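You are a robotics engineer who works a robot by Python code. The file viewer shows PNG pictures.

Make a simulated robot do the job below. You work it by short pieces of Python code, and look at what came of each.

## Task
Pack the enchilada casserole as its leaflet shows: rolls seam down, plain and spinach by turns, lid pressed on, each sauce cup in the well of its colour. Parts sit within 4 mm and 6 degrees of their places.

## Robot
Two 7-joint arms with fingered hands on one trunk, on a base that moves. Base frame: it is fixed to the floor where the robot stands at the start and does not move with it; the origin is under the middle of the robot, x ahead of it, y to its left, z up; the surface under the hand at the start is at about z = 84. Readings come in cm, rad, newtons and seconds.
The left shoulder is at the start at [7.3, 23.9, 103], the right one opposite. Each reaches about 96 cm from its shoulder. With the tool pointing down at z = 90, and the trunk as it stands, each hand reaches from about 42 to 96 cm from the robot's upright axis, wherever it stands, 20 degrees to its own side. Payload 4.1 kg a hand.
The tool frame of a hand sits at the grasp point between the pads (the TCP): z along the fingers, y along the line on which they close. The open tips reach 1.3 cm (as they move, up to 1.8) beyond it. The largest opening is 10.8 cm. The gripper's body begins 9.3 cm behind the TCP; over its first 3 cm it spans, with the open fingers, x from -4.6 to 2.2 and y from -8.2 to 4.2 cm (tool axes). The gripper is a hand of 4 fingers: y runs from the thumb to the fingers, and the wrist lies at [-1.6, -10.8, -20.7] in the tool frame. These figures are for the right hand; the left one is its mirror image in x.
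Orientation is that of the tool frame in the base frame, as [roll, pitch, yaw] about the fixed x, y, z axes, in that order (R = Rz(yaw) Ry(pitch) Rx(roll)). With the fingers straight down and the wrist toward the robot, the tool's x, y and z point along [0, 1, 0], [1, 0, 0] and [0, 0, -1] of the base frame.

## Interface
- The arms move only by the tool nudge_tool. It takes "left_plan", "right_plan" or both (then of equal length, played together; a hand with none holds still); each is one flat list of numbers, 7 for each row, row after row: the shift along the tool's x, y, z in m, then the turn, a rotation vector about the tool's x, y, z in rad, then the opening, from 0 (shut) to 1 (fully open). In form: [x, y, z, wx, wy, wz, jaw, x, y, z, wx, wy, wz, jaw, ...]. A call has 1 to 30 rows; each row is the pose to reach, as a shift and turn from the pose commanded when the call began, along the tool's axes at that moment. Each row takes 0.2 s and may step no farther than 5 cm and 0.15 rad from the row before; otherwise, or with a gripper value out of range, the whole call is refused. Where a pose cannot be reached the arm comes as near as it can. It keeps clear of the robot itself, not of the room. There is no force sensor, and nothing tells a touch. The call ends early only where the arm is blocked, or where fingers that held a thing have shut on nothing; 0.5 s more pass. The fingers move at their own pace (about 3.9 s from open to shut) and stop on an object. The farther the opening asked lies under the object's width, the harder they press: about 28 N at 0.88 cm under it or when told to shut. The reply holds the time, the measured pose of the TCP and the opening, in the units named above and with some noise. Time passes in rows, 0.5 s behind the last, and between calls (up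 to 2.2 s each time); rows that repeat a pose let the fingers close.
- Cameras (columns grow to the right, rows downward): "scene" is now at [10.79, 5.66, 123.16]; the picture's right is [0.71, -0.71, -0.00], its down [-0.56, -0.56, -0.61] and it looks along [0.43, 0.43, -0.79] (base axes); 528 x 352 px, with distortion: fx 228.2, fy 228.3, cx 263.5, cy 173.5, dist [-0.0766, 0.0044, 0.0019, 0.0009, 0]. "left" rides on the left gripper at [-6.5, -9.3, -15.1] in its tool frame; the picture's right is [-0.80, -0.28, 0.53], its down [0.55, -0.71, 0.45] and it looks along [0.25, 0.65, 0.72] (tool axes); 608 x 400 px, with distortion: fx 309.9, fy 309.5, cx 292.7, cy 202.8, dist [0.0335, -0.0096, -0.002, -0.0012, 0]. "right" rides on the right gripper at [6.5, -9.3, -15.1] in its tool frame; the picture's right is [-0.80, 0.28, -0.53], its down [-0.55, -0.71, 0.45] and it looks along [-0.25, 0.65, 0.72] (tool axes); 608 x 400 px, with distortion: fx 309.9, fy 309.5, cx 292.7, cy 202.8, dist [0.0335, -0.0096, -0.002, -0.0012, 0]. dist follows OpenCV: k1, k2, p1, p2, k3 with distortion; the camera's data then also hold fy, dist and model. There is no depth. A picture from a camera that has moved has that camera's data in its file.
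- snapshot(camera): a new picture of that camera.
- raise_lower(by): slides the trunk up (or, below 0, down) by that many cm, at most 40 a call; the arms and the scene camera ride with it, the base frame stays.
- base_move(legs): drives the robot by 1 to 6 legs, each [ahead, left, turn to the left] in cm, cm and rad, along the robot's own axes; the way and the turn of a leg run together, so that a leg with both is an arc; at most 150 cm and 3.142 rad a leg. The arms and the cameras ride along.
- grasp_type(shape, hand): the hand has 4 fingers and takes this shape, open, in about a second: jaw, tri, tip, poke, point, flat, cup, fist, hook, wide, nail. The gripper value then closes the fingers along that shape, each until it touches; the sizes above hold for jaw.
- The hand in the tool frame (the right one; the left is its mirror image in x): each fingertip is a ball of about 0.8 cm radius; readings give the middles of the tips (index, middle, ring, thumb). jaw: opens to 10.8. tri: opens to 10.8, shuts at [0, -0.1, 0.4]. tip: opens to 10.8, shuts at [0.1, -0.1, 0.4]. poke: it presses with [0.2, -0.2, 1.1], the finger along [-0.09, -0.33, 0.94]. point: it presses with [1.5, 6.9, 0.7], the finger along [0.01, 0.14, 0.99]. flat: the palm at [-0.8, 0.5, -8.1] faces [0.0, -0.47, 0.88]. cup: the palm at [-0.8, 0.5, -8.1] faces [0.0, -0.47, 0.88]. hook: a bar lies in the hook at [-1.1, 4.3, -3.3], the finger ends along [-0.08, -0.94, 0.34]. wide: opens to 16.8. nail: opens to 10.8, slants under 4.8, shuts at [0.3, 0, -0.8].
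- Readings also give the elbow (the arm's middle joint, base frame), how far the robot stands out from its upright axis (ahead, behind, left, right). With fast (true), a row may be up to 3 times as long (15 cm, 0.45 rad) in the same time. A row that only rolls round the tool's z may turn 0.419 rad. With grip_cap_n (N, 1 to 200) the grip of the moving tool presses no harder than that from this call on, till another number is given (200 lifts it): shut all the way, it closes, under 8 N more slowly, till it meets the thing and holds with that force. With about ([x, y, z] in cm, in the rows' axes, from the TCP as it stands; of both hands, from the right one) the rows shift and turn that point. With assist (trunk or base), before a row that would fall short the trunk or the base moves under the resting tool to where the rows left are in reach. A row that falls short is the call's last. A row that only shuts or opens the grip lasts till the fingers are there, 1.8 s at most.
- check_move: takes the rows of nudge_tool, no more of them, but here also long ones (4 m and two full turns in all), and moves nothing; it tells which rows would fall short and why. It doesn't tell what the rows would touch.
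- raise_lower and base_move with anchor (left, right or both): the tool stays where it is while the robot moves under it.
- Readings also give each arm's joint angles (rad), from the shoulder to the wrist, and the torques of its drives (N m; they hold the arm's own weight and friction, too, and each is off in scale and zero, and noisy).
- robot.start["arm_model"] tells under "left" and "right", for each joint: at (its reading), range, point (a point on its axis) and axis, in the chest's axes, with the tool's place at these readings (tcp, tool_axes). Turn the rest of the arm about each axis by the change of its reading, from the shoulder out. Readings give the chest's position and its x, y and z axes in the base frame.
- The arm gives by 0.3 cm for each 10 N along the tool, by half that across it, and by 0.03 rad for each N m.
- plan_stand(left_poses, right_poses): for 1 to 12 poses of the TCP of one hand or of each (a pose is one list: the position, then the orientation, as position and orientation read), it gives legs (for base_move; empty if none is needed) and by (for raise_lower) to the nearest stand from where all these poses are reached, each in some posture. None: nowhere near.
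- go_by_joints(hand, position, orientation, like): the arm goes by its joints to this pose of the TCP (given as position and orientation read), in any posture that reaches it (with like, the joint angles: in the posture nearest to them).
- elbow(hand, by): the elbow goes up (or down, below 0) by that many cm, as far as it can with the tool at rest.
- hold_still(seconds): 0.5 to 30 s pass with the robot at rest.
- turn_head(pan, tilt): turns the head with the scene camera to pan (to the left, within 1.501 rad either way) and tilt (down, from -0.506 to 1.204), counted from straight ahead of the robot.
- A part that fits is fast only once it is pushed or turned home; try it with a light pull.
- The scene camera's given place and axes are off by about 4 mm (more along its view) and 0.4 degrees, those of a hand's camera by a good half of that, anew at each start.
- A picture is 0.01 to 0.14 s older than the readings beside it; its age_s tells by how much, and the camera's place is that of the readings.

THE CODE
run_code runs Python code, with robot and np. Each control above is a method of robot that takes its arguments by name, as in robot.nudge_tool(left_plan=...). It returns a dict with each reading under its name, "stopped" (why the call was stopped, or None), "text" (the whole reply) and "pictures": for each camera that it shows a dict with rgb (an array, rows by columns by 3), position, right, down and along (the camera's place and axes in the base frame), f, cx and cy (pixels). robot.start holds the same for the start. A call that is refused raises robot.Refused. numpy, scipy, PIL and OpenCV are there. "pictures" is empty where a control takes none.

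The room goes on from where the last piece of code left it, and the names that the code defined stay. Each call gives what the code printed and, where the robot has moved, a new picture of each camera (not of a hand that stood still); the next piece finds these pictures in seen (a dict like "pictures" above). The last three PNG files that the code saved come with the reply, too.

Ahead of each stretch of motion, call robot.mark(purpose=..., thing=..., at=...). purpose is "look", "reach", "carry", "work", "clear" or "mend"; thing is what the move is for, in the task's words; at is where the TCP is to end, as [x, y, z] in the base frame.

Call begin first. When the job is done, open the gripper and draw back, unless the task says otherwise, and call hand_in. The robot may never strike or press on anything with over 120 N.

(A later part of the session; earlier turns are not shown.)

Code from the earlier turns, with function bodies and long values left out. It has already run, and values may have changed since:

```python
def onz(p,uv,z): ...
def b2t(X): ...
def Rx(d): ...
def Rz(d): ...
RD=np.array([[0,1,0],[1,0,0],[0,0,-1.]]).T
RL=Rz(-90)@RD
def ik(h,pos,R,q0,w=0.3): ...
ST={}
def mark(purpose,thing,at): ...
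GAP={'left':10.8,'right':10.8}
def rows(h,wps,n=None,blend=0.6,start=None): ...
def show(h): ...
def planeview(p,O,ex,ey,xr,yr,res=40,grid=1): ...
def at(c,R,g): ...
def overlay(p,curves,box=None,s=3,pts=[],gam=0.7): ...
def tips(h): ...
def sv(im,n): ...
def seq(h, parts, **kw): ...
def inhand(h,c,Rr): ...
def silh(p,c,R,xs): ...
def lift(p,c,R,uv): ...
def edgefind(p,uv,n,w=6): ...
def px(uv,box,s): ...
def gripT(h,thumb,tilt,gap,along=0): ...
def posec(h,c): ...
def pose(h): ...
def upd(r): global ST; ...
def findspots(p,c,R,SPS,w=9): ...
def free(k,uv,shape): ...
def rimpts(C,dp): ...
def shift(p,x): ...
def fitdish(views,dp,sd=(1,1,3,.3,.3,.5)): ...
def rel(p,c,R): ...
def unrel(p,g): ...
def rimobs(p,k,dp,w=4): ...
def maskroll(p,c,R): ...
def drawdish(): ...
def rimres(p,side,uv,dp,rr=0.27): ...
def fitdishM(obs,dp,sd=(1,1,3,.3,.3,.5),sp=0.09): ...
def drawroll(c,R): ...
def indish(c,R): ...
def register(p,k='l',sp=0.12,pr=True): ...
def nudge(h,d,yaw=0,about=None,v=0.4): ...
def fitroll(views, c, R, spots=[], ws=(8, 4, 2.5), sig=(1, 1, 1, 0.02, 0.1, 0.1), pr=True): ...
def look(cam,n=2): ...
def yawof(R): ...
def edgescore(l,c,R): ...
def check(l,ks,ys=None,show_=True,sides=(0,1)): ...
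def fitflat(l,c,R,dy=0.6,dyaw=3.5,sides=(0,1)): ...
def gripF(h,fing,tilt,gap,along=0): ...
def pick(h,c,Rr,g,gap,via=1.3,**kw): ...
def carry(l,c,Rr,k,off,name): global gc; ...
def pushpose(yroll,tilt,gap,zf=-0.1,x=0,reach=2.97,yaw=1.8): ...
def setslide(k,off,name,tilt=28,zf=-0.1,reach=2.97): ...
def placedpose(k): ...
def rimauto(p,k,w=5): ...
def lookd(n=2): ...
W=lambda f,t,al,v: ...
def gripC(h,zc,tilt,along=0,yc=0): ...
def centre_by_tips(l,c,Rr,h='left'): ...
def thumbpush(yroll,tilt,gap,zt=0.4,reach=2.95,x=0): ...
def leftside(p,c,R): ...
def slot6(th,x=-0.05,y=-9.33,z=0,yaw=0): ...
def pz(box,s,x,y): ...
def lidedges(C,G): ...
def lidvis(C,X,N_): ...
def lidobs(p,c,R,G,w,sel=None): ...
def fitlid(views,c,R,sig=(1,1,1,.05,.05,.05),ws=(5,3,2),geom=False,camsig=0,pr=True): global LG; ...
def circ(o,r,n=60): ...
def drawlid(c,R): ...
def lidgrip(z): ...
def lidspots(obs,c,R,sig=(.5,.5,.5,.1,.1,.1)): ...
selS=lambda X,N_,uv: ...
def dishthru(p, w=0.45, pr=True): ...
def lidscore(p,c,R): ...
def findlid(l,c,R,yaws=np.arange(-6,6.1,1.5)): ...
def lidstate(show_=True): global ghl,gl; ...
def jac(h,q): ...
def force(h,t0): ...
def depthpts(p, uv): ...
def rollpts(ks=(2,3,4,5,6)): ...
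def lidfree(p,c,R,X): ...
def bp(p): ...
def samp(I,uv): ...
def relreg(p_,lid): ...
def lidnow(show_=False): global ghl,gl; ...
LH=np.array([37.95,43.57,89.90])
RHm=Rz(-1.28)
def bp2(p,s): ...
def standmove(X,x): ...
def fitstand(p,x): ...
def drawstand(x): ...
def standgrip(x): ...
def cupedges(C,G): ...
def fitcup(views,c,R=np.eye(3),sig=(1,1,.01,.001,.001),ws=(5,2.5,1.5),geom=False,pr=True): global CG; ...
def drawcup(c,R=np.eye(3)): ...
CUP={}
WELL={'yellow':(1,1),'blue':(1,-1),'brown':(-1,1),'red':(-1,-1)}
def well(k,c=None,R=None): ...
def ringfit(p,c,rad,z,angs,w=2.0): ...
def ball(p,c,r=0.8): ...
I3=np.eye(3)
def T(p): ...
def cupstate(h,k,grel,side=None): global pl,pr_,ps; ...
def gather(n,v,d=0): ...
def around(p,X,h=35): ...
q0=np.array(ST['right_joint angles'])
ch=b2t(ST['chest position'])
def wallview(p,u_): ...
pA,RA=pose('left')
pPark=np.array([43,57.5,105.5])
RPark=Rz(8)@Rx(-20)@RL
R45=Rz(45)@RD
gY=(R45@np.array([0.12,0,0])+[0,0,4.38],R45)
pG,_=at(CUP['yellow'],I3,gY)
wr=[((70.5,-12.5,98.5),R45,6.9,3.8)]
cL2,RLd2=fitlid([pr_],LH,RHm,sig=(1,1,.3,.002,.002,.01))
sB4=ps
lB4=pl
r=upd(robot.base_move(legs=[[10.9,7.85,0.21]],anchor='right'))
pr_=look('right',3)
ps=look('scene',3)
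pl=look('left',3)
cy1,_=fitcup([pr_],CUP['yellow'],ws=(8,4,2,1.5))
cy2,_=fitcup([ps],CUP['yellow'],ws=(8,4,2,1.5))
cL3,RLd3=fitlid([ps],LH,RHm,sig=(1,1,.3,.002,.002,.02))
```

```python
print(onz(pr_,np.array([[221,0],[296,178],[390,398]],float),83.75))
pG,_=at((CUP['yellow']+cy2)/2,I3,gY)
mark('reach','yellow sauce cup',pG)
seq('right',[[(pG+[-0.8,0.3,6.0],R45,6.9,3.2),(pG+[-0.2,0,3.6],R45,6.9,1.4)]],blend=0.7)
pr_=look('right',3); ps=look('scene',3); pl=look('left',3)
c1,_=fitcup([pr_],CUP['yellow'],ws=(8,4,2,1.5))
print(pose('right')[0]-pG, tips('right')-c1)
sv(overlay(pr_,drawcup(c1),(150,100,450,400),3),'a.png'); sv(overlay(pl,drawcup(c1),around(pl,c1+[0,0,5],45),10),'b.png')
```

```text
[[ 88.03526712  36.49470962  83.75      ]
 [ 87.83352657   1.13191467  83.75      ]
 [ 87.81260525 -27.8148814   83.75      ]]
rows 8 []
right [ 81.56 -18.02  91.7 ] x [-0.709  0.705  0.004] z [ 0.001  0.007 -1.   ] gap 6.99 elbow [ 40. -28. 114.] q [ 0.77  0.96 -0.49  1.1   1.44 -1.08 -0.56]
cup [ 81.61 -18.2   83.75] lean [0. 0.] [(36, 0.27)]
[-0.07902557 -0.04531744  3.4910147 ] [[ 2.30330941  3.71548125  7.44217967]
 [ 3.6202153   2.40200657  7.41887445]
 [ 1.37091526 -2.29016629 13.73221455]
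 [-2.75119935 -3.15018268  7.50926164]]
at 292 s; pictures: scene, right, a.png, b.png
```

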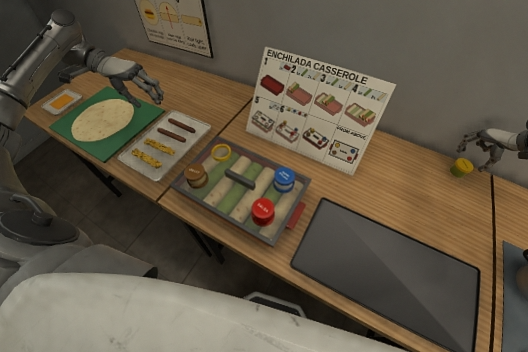

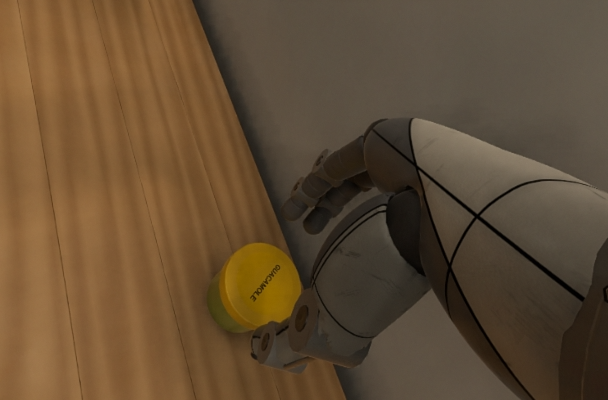

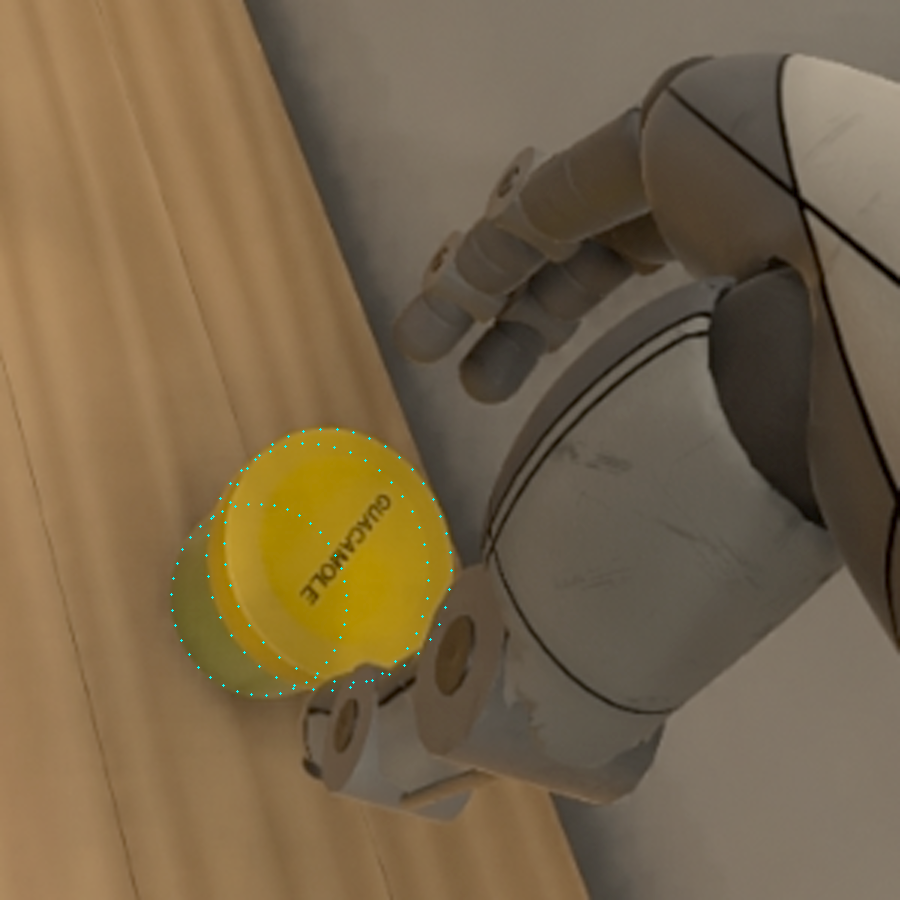

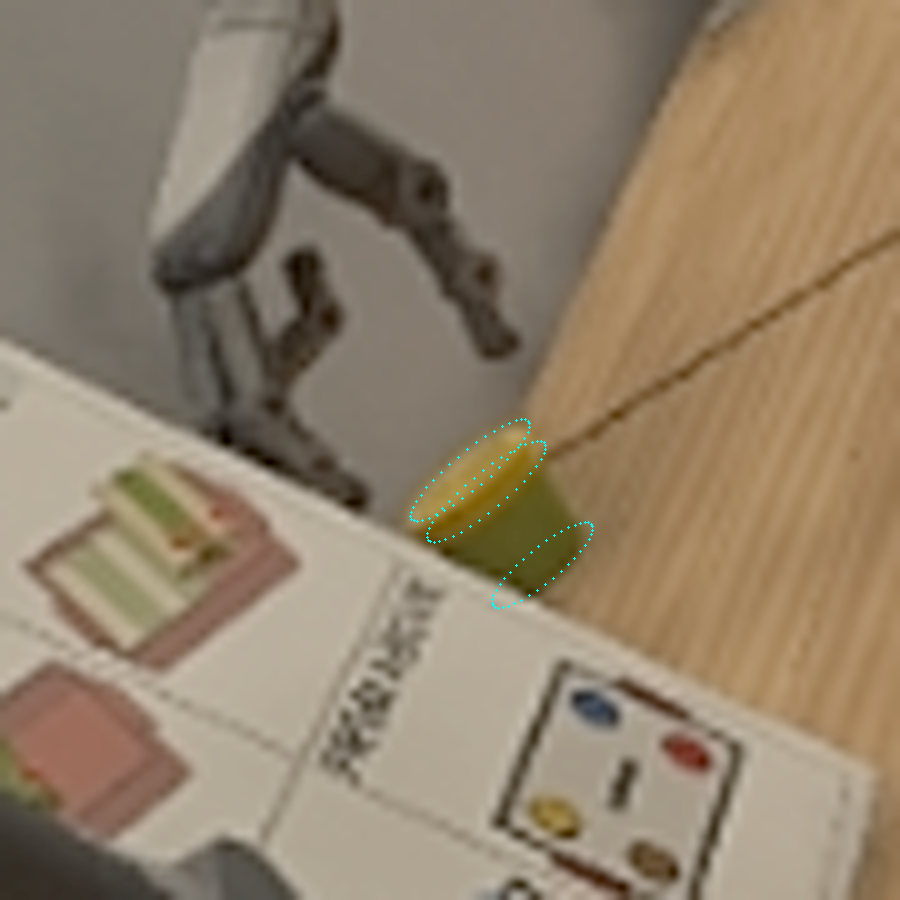

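```python
ok=pick('right',c1,I3,gY,6.6,via=1.5,grip_cap_n=12)
pr_=look('right',3); ps=look('scene',3)
c,R=fitcup([pr_],c1,sig=(1,1,.1,.05,.05))
c,R=fitcup([pr_],c1,sig=(1,1,.1,.001,.001))
gin=inhand('right',c,I3); grel=rel(pr_,c,I3); print(gin[0])
sv(overlay(pr_,drawcup(c,R),(160,140,400,400),4),'a.png')
LH0=LH.copy(); LH=np.array([38.1,43.57,89.9])
wb=well('yellow'); pA,RA=pose('right'); pB,RB=at(wb+[0,0,2.3],Rz(15),gin)
wps=[(pA+[0,0,1.0],RA,0,0.8),(pA+[-2,0.5,6.5],RA,0,2.4),((58,10,102),Rz(7)@RA,0,3.9),(pB+[0,0,4.6],RB,0,3.9),(pB,RB,0,1.5)]
rw,ab=rows('right',wps,None,0.6,(pA,RA)); print(len(rw)); print(np.round(np.array(ab)-gin[0],1))
if len(rw)<=30: seq('right',[wps],blend=0.6,check=True)
```

```text
rows 5 []
right [ 81.34 -17.91  88.26] x [-0.708  0.706 -0.001] z [-0.005 -0.007 -1.   ] gap 6.62 elbow [ 40. -27. 112.] q [ 0.76  0.92 -0.51  1.03  1.42 -1.04 -0.61]
err [-0.18  0.21  0.13]
rows 1 []
right [ 81.33 -17.89  88.24] x [-0.708  0.706 -0.001] z [-0.005 -0.007 -1.   ] gap 4.92 elbow [ 40. -27. 112.] q [ 0.76  0.92 -0.51  1.03  1.42 -1.04 -0.61]
[[ 1.18  3.09  4.11]
 [ 2.56  1.97  3.99]
 [ 1.19 -2.08 11.04]
 [-2.43 -2.32  4.25]]
cup [ 81.54 -18.12  83.76] lean [0.8 0.1] [(24, 0.06)]
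cup [ 81.56 -18.12  83.78] lean [0. 0.] [(24, 0.19)]
[-0.05948737  0.12669048  4.55990009]
30
[[ 81.5 -18.1  84.2]
 [ 81.3 -18.1  85.3]
 [ 80.7 -17.9  87.2]
 [ 79.8 -17.5  89.2]
 [ 78.2 -15.8  90.6]
 [ 76.  -13.   91.5]
 [ 73.7 -10.1  92.2]
 [ 71.4  -7.2  93. ]
 [ 69.1  -4.2  93.8]
 [ 66.8  -1.4  94.5]
 [ 64.5   1.6  95.3]
 [ 62.3   4.5  96. ]
 [ 60.    7.4  96.8]
 [ 58.1  10.5  97.3]
 [ 56.8  14.1  97.4]
 [ 55.6  17.7  97.3]
 [ 54.5  21.3  97.3]
 [ 53.4  24.9  97.2]
 [ 52.3  28.5  97.2]
 [ 51.1  32.2  97.1]
 [ 50.   35.7  97.1]
 [ 48.9  39.4  97. ]
 [ 47.8  43.   97. ]
 [ 46.6  46.6  96.9]
 [ 45.5  50.2  96.9]
 [ 44.5  53.3  96.6]
 [ 44.2  54.5  95.6]
 [ 44.1  54.6  94.2]
 [ 44.1  54.6  92.9]
 [ 44.1  54.6  92.2]]
30 every row is in reach
right fingertips at the last pose, as now bent (base frame): [[18.7, 70.9, 96.5], [20.6, 70.7, 96.5], [21.9, 66.7, 103.4], [19.2, 64.3, 96.6]]
at 295 s; pictures: scene, right, a.png
```

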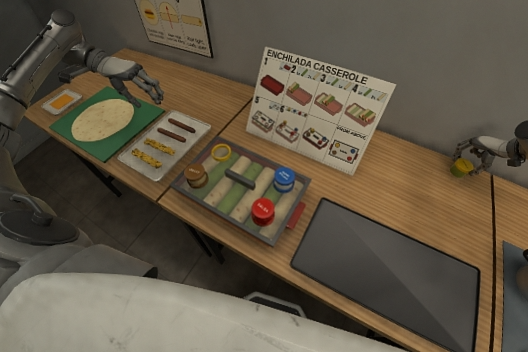

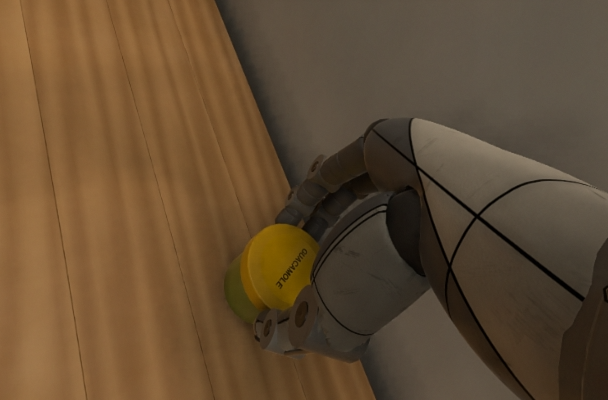

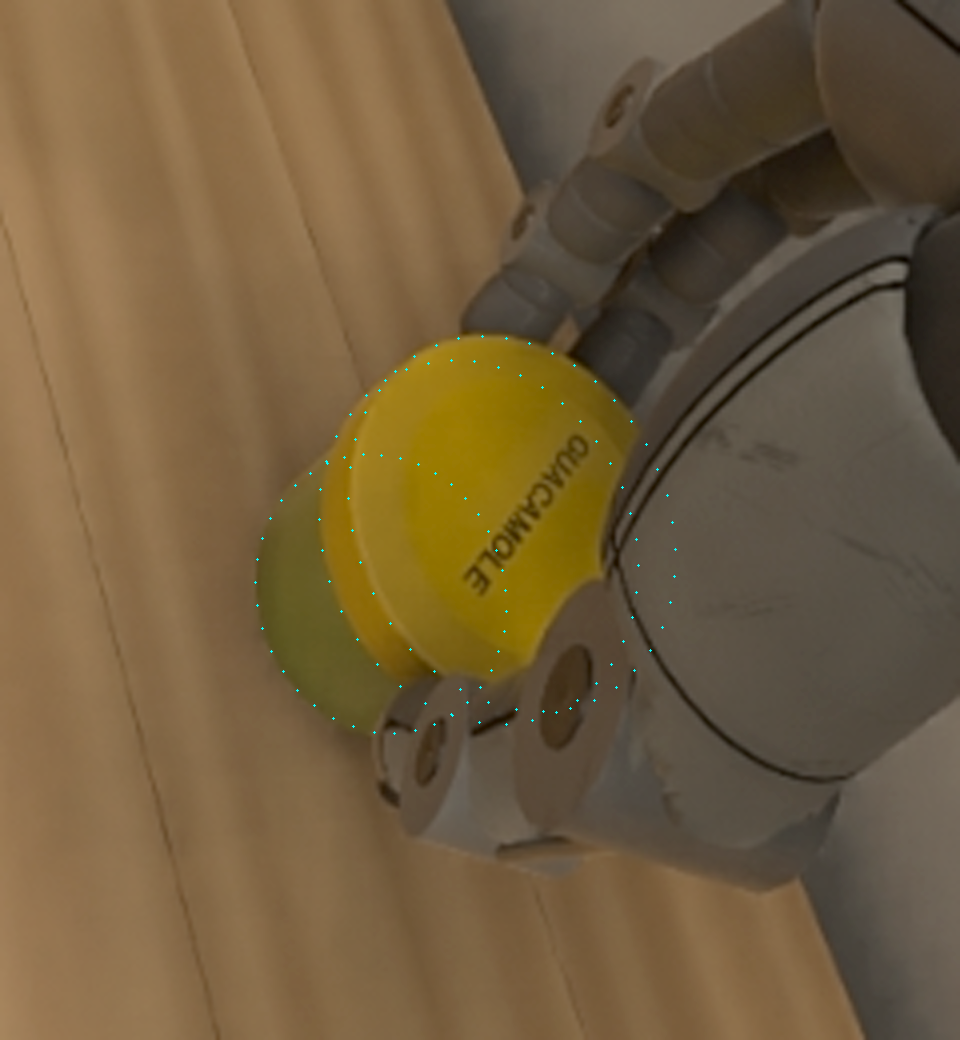

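```python
mark('carry','yellow sauce cup',at(wb,Rz(15),gin)[0])
seq('right',[wps],blend=0.6)
pr_,c,R,w,cL2,RLd2=cupstate('right','yellow',grel)
pl=look('left',3); c5,R5=fitcup([pl],c,R,sig=(.5,.5,.2,.03,.03),ws=(5,3,2,1.5)); cL,RLd=fitlid([pl],LH,RHm,sig=(1,1,.3,.002,.002,.01)); print(c5-well('yellow',cL,RLd))
sv(overlay(pr_,drawcup(c,R)+drawlid(cL2,RLd2)+[circ(w,3.1)],(120,140,380,380),4),'a.png')
sv(overlay(pl,drawcup(c5,R5)+drawlid(cL,RLd),around(pl,c+[0,0,1],45),10),'b.png')
```

```text
rows 30 []
right [44.17 54.99 96.87] x [-0.868  0.497 -0.001] z [ 0.    -0.002 -1.   ] gap 4.86 elbow [ 42.  11. 111.] q [ 1.17 -0.02 -1.18  1.55  0.61 -1.3   0.86]
cup [44.08 54.82 92.25] lean [ 0.9 -0.1] [(23, 0.06)]
lid [37.96 43.54 89.93] rpy [ 0.01  0.01 -1.46] [(37, 0.22)]
slip [-0.07 -0.04  0.  ] cup - well [0.03 0.22 2.32]  by arm [-0.    0.21  2.35]
cup [44.23 54.84 92.2 ] lean [ 0.9 -0.9] [(57, 0.04)]
lid [38.19 43.44 89.8 ] rpy [-0.02 -0.03 -1.37] [(171, 0.24)]
[-0.0267169   0.32907833  2.39514829]
at 301 s; pictures: scene, right, a.png, b.png
```

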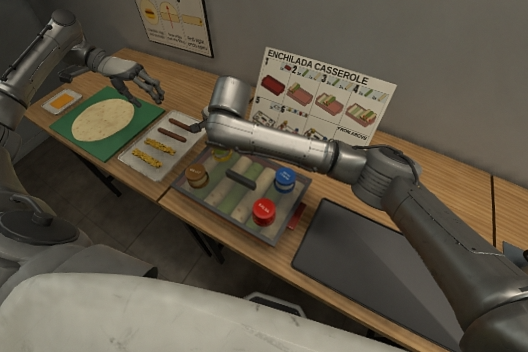

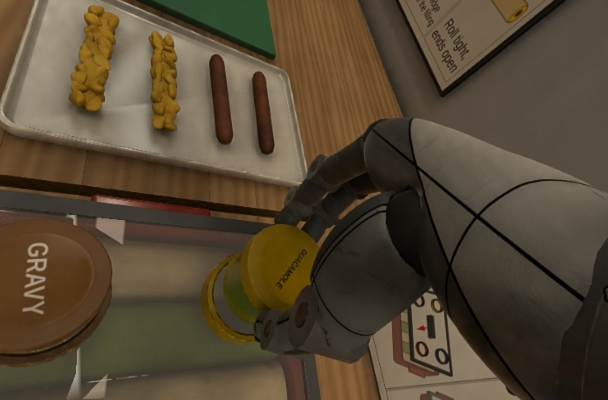

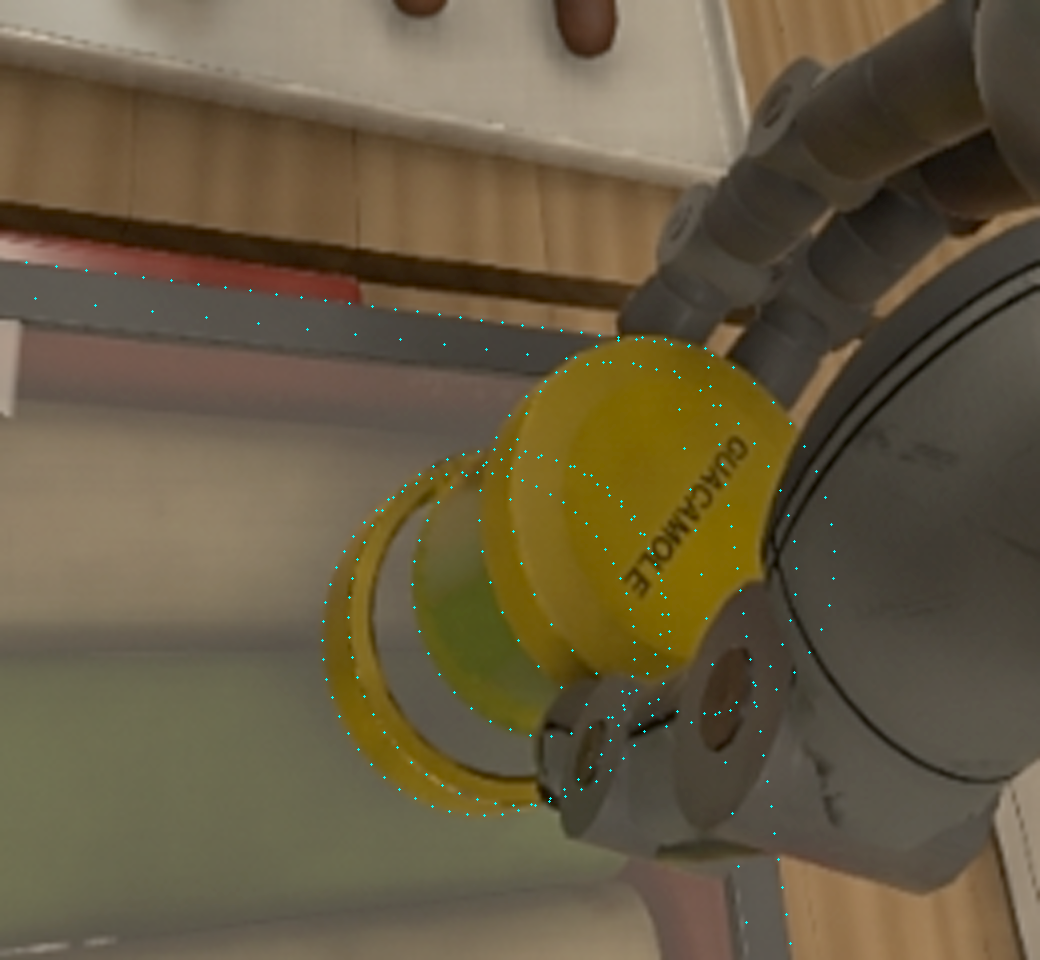

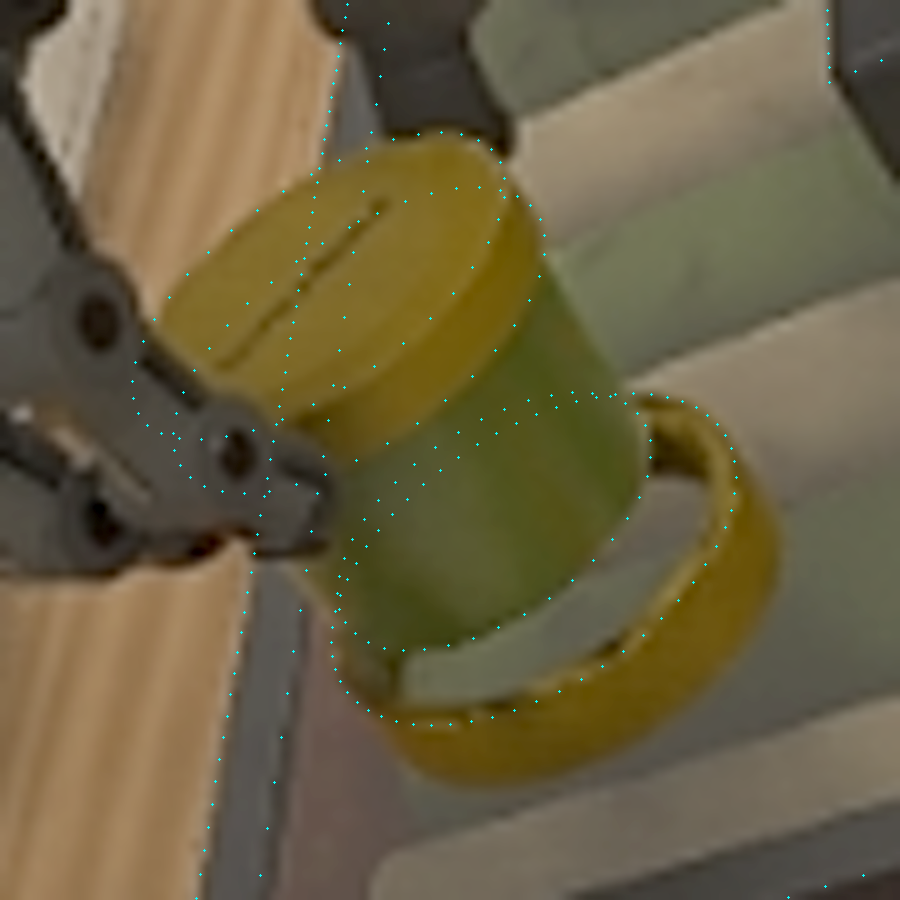

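```python
t0=np.array(ST['right_joint torques'])
pA,RA=pose('right'); d=np.array([-0.01,-0.25,0])
seq('right',[[(pA+d+[0,0,-0.35],RA,0,0.3),(pA+d+[0,0,-2.6],RA,0,0.5)]],blend=0.2)
force('right',t0)
pr_,c,R,w,cL2,RLd2=cupstate('right','yellow',grel); pl=look('left',3); cL,RLd=fitlid([pl],LH,RHm,sig=(1,1,.3,.002,.002,.01))
sv(overlay(pr_,drawcup(c,R),(180,180,380,380),4),'a.png')
sv(overlay(pl,drawcup(well('yellow',cL,RLd)),around(pl,c+[0,0,2],45),10),'b.png')
```

```text
rows 7 []
right [44.07 54.75 94.51] x [-0.868  0.497 -0.001] z [ 0.001  0.    -1.   ] gap 4.85 elbow [ 41.  11. 110.] q [ 1.13 -0.02 -1.21  1.52  0.58 -1.27  0.86]
force by hand [ 2.2  2.1 -4.6] res [ 1.2 -0.3 -1.  -0.5  0.3 -0.8 -0.2]
cup [44.3  54.84 89.96] lean [-0.9 -1.2] [(23, 0.34)]
lid [38.04 43.64 89.97] rpy [ 0.01  0.03 -1.56] [(35, 0.19)]
slip [ 0.09  0.12 -0.  ] cup - well [ 0.15  0.15 -0.02]  by arm [0.05 0.06 0.06]
lid [38.05 43.29 89.79] rpy [-0.01 -0.   -1.36] [(178, 0.22)]
at 303 s; pictures: scene, right, a.png, b.png
```

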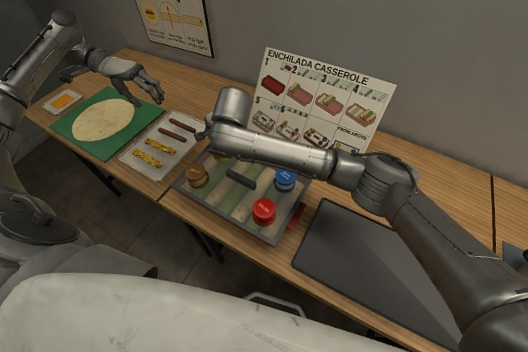

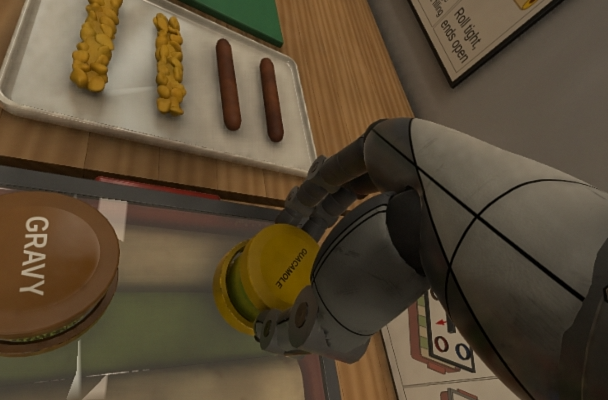

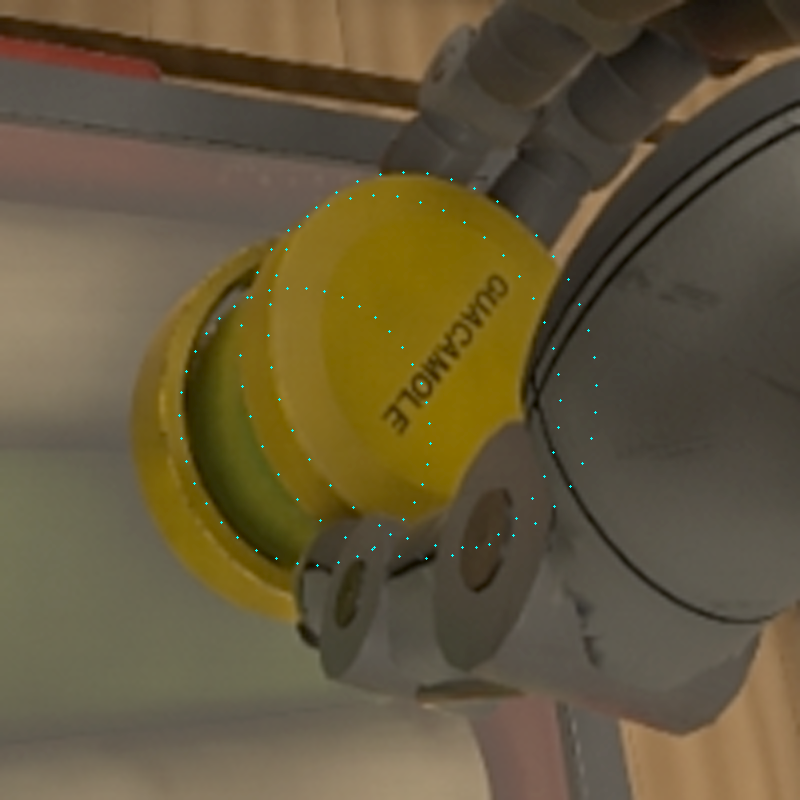

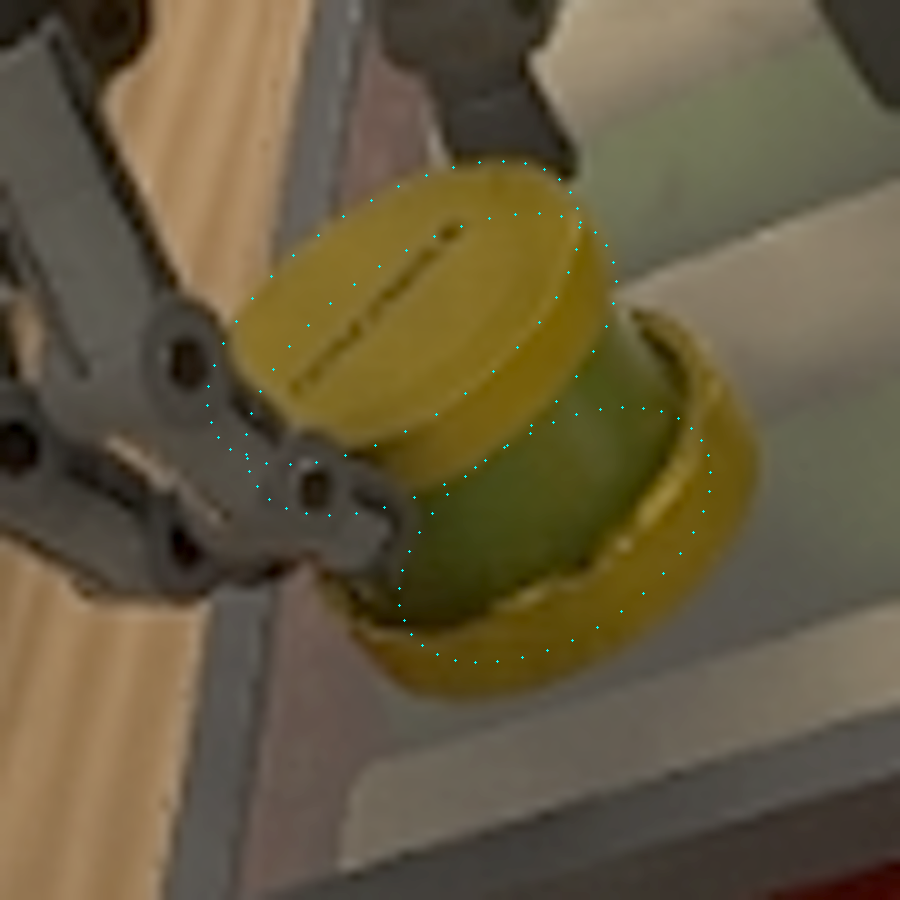

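```python
pA,RA=pose('right'); pE=np.array([54,8,107.]); RE=Rx(20)@Rz(78)@RD
parts=[6.8,[(pA+[0,0,7.5],RA,7.0,2.0),(pE,RE,10.4,3.9)]]
seq('right',parts,blend=0.6,check=True)
mark('clear','yellow sauce cup',pE)
seq('right',parts,blend=0.6)
pr_=look('right',4); pl=look('left',4); ps=look('scene',4)
cF,RF=fitlid([pl,pr_,ps],LH,RHm,sig=(1,1,.3,.02,.02,.02),camsig=0.3); pp=fitlid.ps
for k in WELL:
    w=well(k,cF,RF); c,R=fitcup([(q_,'tl') for q_ in pp],w,RF,sig=(.5,.5,.5,.05,.05),ws=(3,2,1.5),pr=False)
    print(k,'offset',np.round(c-w,2),'cap offset',np.round(c+4*R[:,2]-w-4*RF[:,2],2),'lean',np.round(np.degrees(np.arccos(R[:,2]@RF[:,2])),1))
print(fitstand(ps,np.zeros(3)))
sv(overlay(pl,[],(300,40,570,290),4),'a.png'); sv(overlay(ps,[],(140,30,420,260),4),'b.png'); sv(overlay(pr_,[],(0,40,330,290),3),'c.png')
```

```text
19 every row is in reach
right fingertips at the last pose, as now bent (base frame): [[45.1, 31.1, 107.6], [47.0, 31.5, 107.6], [50.3, 26.2, 113.3], [47.5, 25.1, 105.5]]
rows 19 []
right [ 54.05   8.06 106.9 ] x [-0.977  0.2    0.069] z [ 0.003  0.338 -0.941] gap 10.46 elbow [ 33. -37. 118.] q [ 0.59  1.26 -0.5   2.27  1.67 -0.8  -0.18]
lid [38.1  43.65 89.93] rpy [-0.03  0.18 -1.44] [(180, 0.29), (173, 0.26), (186, 0.26)]
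yellow offset [ 0.01 -0.05  0.02] cap offset [ 0.02 -0.04  0.02] lean 0.2
blue offset [-0.03  0.01  0.02] cap offset [-0.05  0.02  0.02] lean 0.3
brown offset [-0.07 -0.   -0.01] cap offset [-0.09  0.   -0.01] lean 0.3
red offset [ 0.03  0.03 -0.01] cap offset [ 0.04  0.04 -0.01] lean 0.2
stand moved [-0.49 -0.06 -0.51] 0.0299
[-0.48662838 -0.0576339  -0.5070226 ]
at 308 s; pictures: scene, right, a.png, b.png, c.png
```

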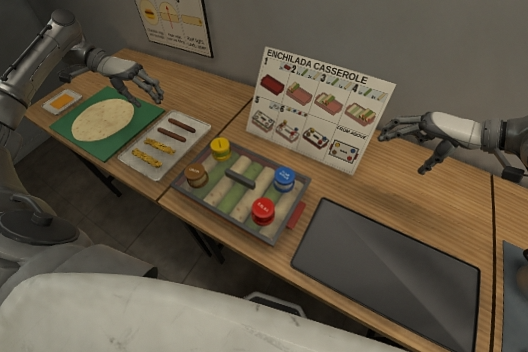

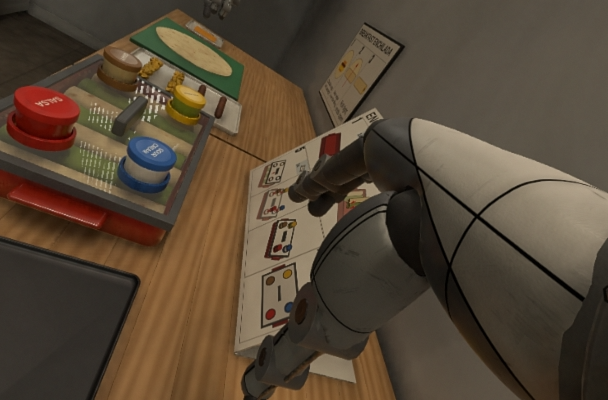

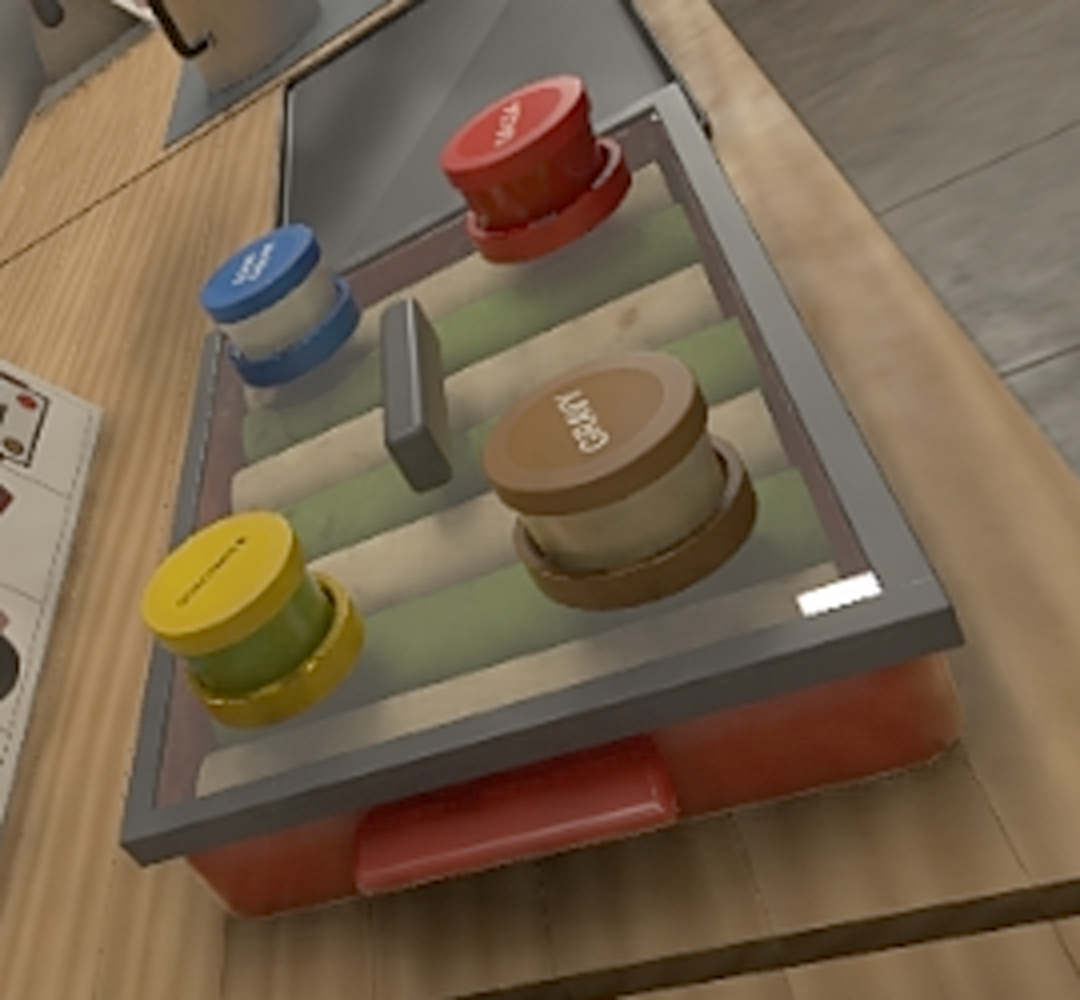

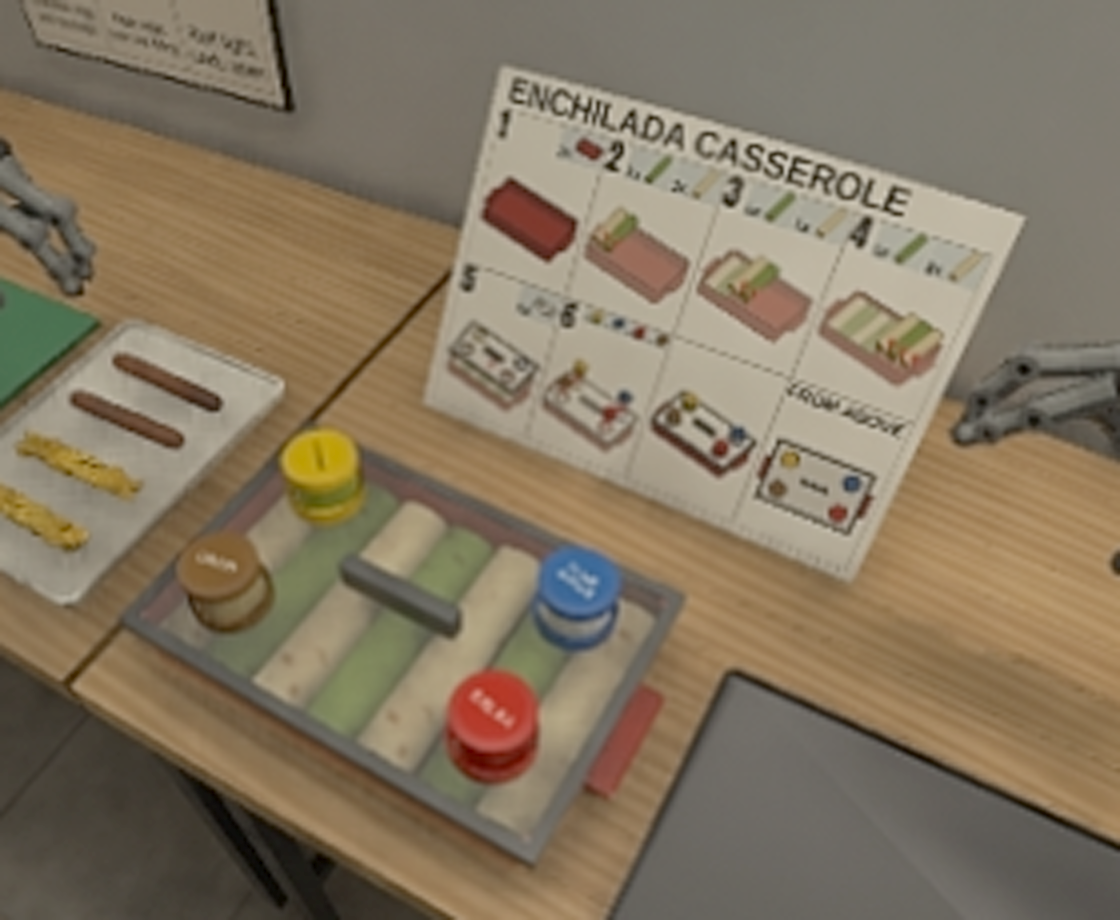

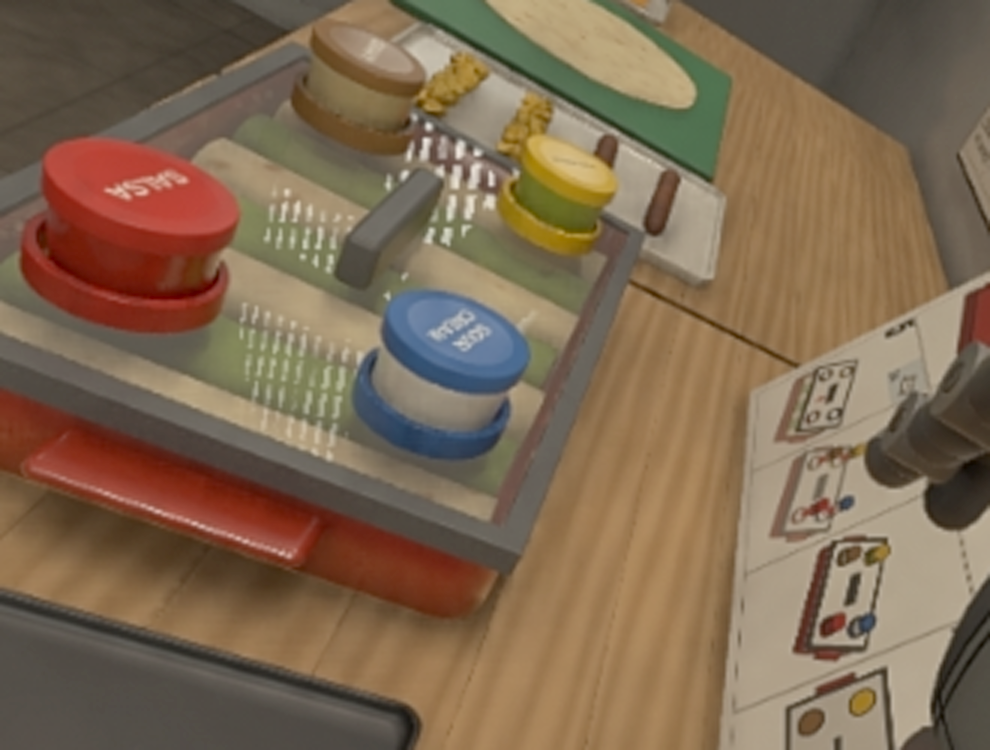

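```python
cL,RLd=fitlid([lB4],LH,RHm,sig=(1,1,.3,.002,.002,.01))
sv(planeview(lB4,cL+[0,0,-3.6],-RLd[:,1],RLd[:,0],(-20,20),(-14,14),30,grid=2),'a.png')
cL3,RLd3=fitlid([sB4],LH,RHm,sig=(1,1,.3,.002,.002,.01))
sv(planeview(pp[2],cF+[0,0,-3.6],-RF[:,1],RF[:,0],(-20,20),(-14,14),30,grid=2),'b.png')
```

```text
lid [38.04 43.46 89.98] rpy [ 0.02  0.03 -1.39] [(150, 0.23)]
lid [38.33 43.82 89.71] rpy [-0.01  0.01 -1.28] [(192, 0.27)]
at 308 s; pictures: a.png, b.png
```

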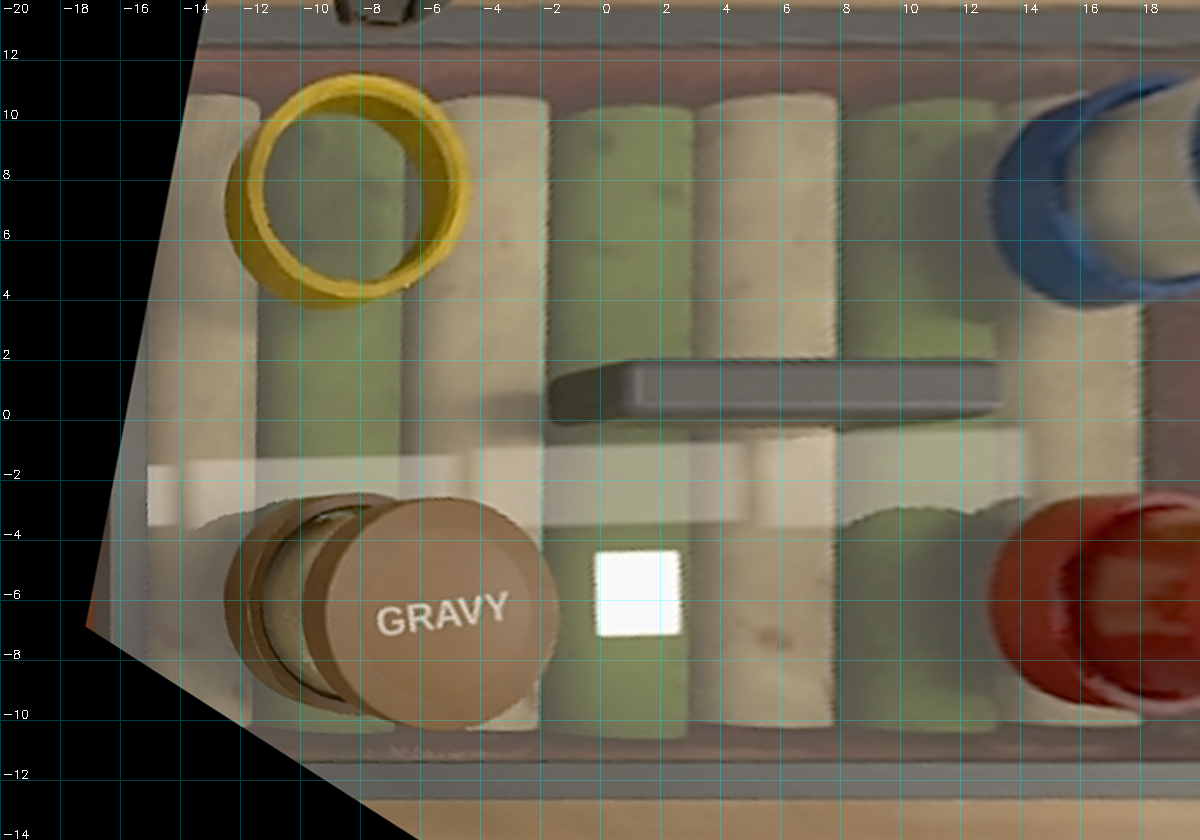

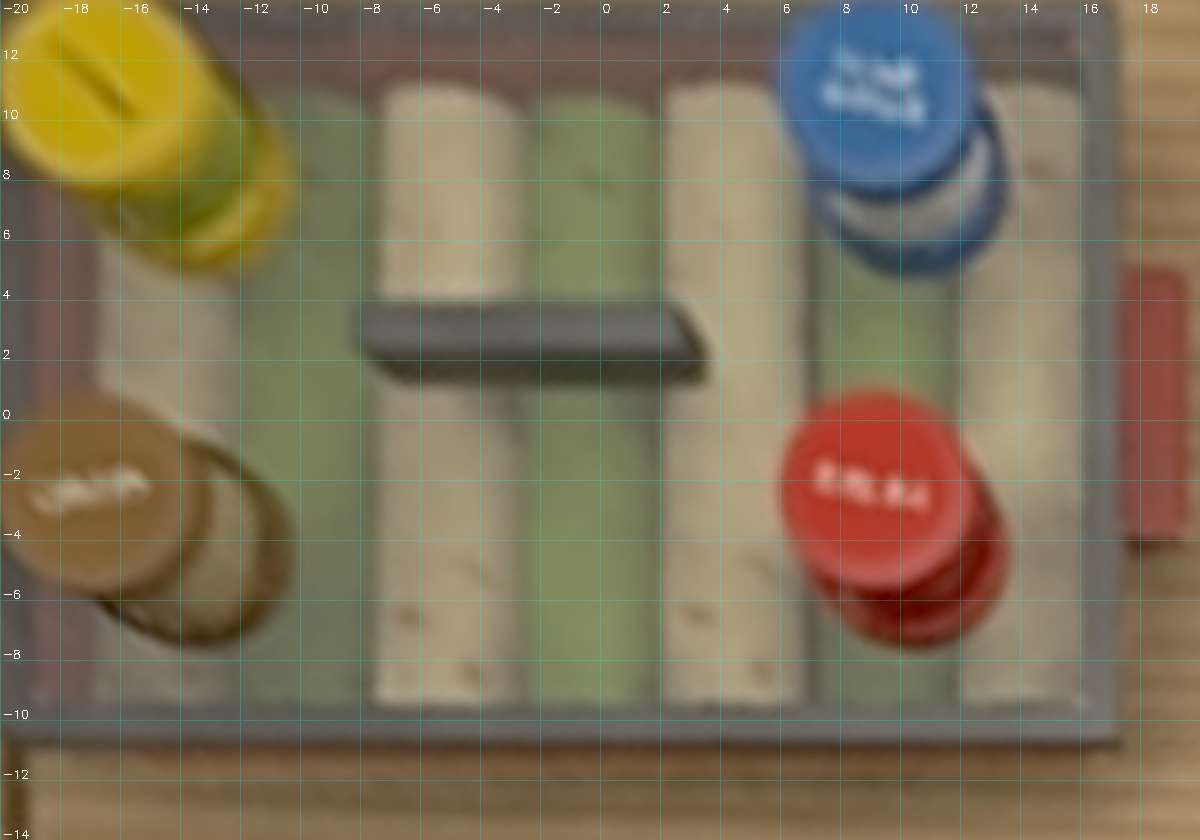

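Request:
hand_in()

```text
Handed in.
```

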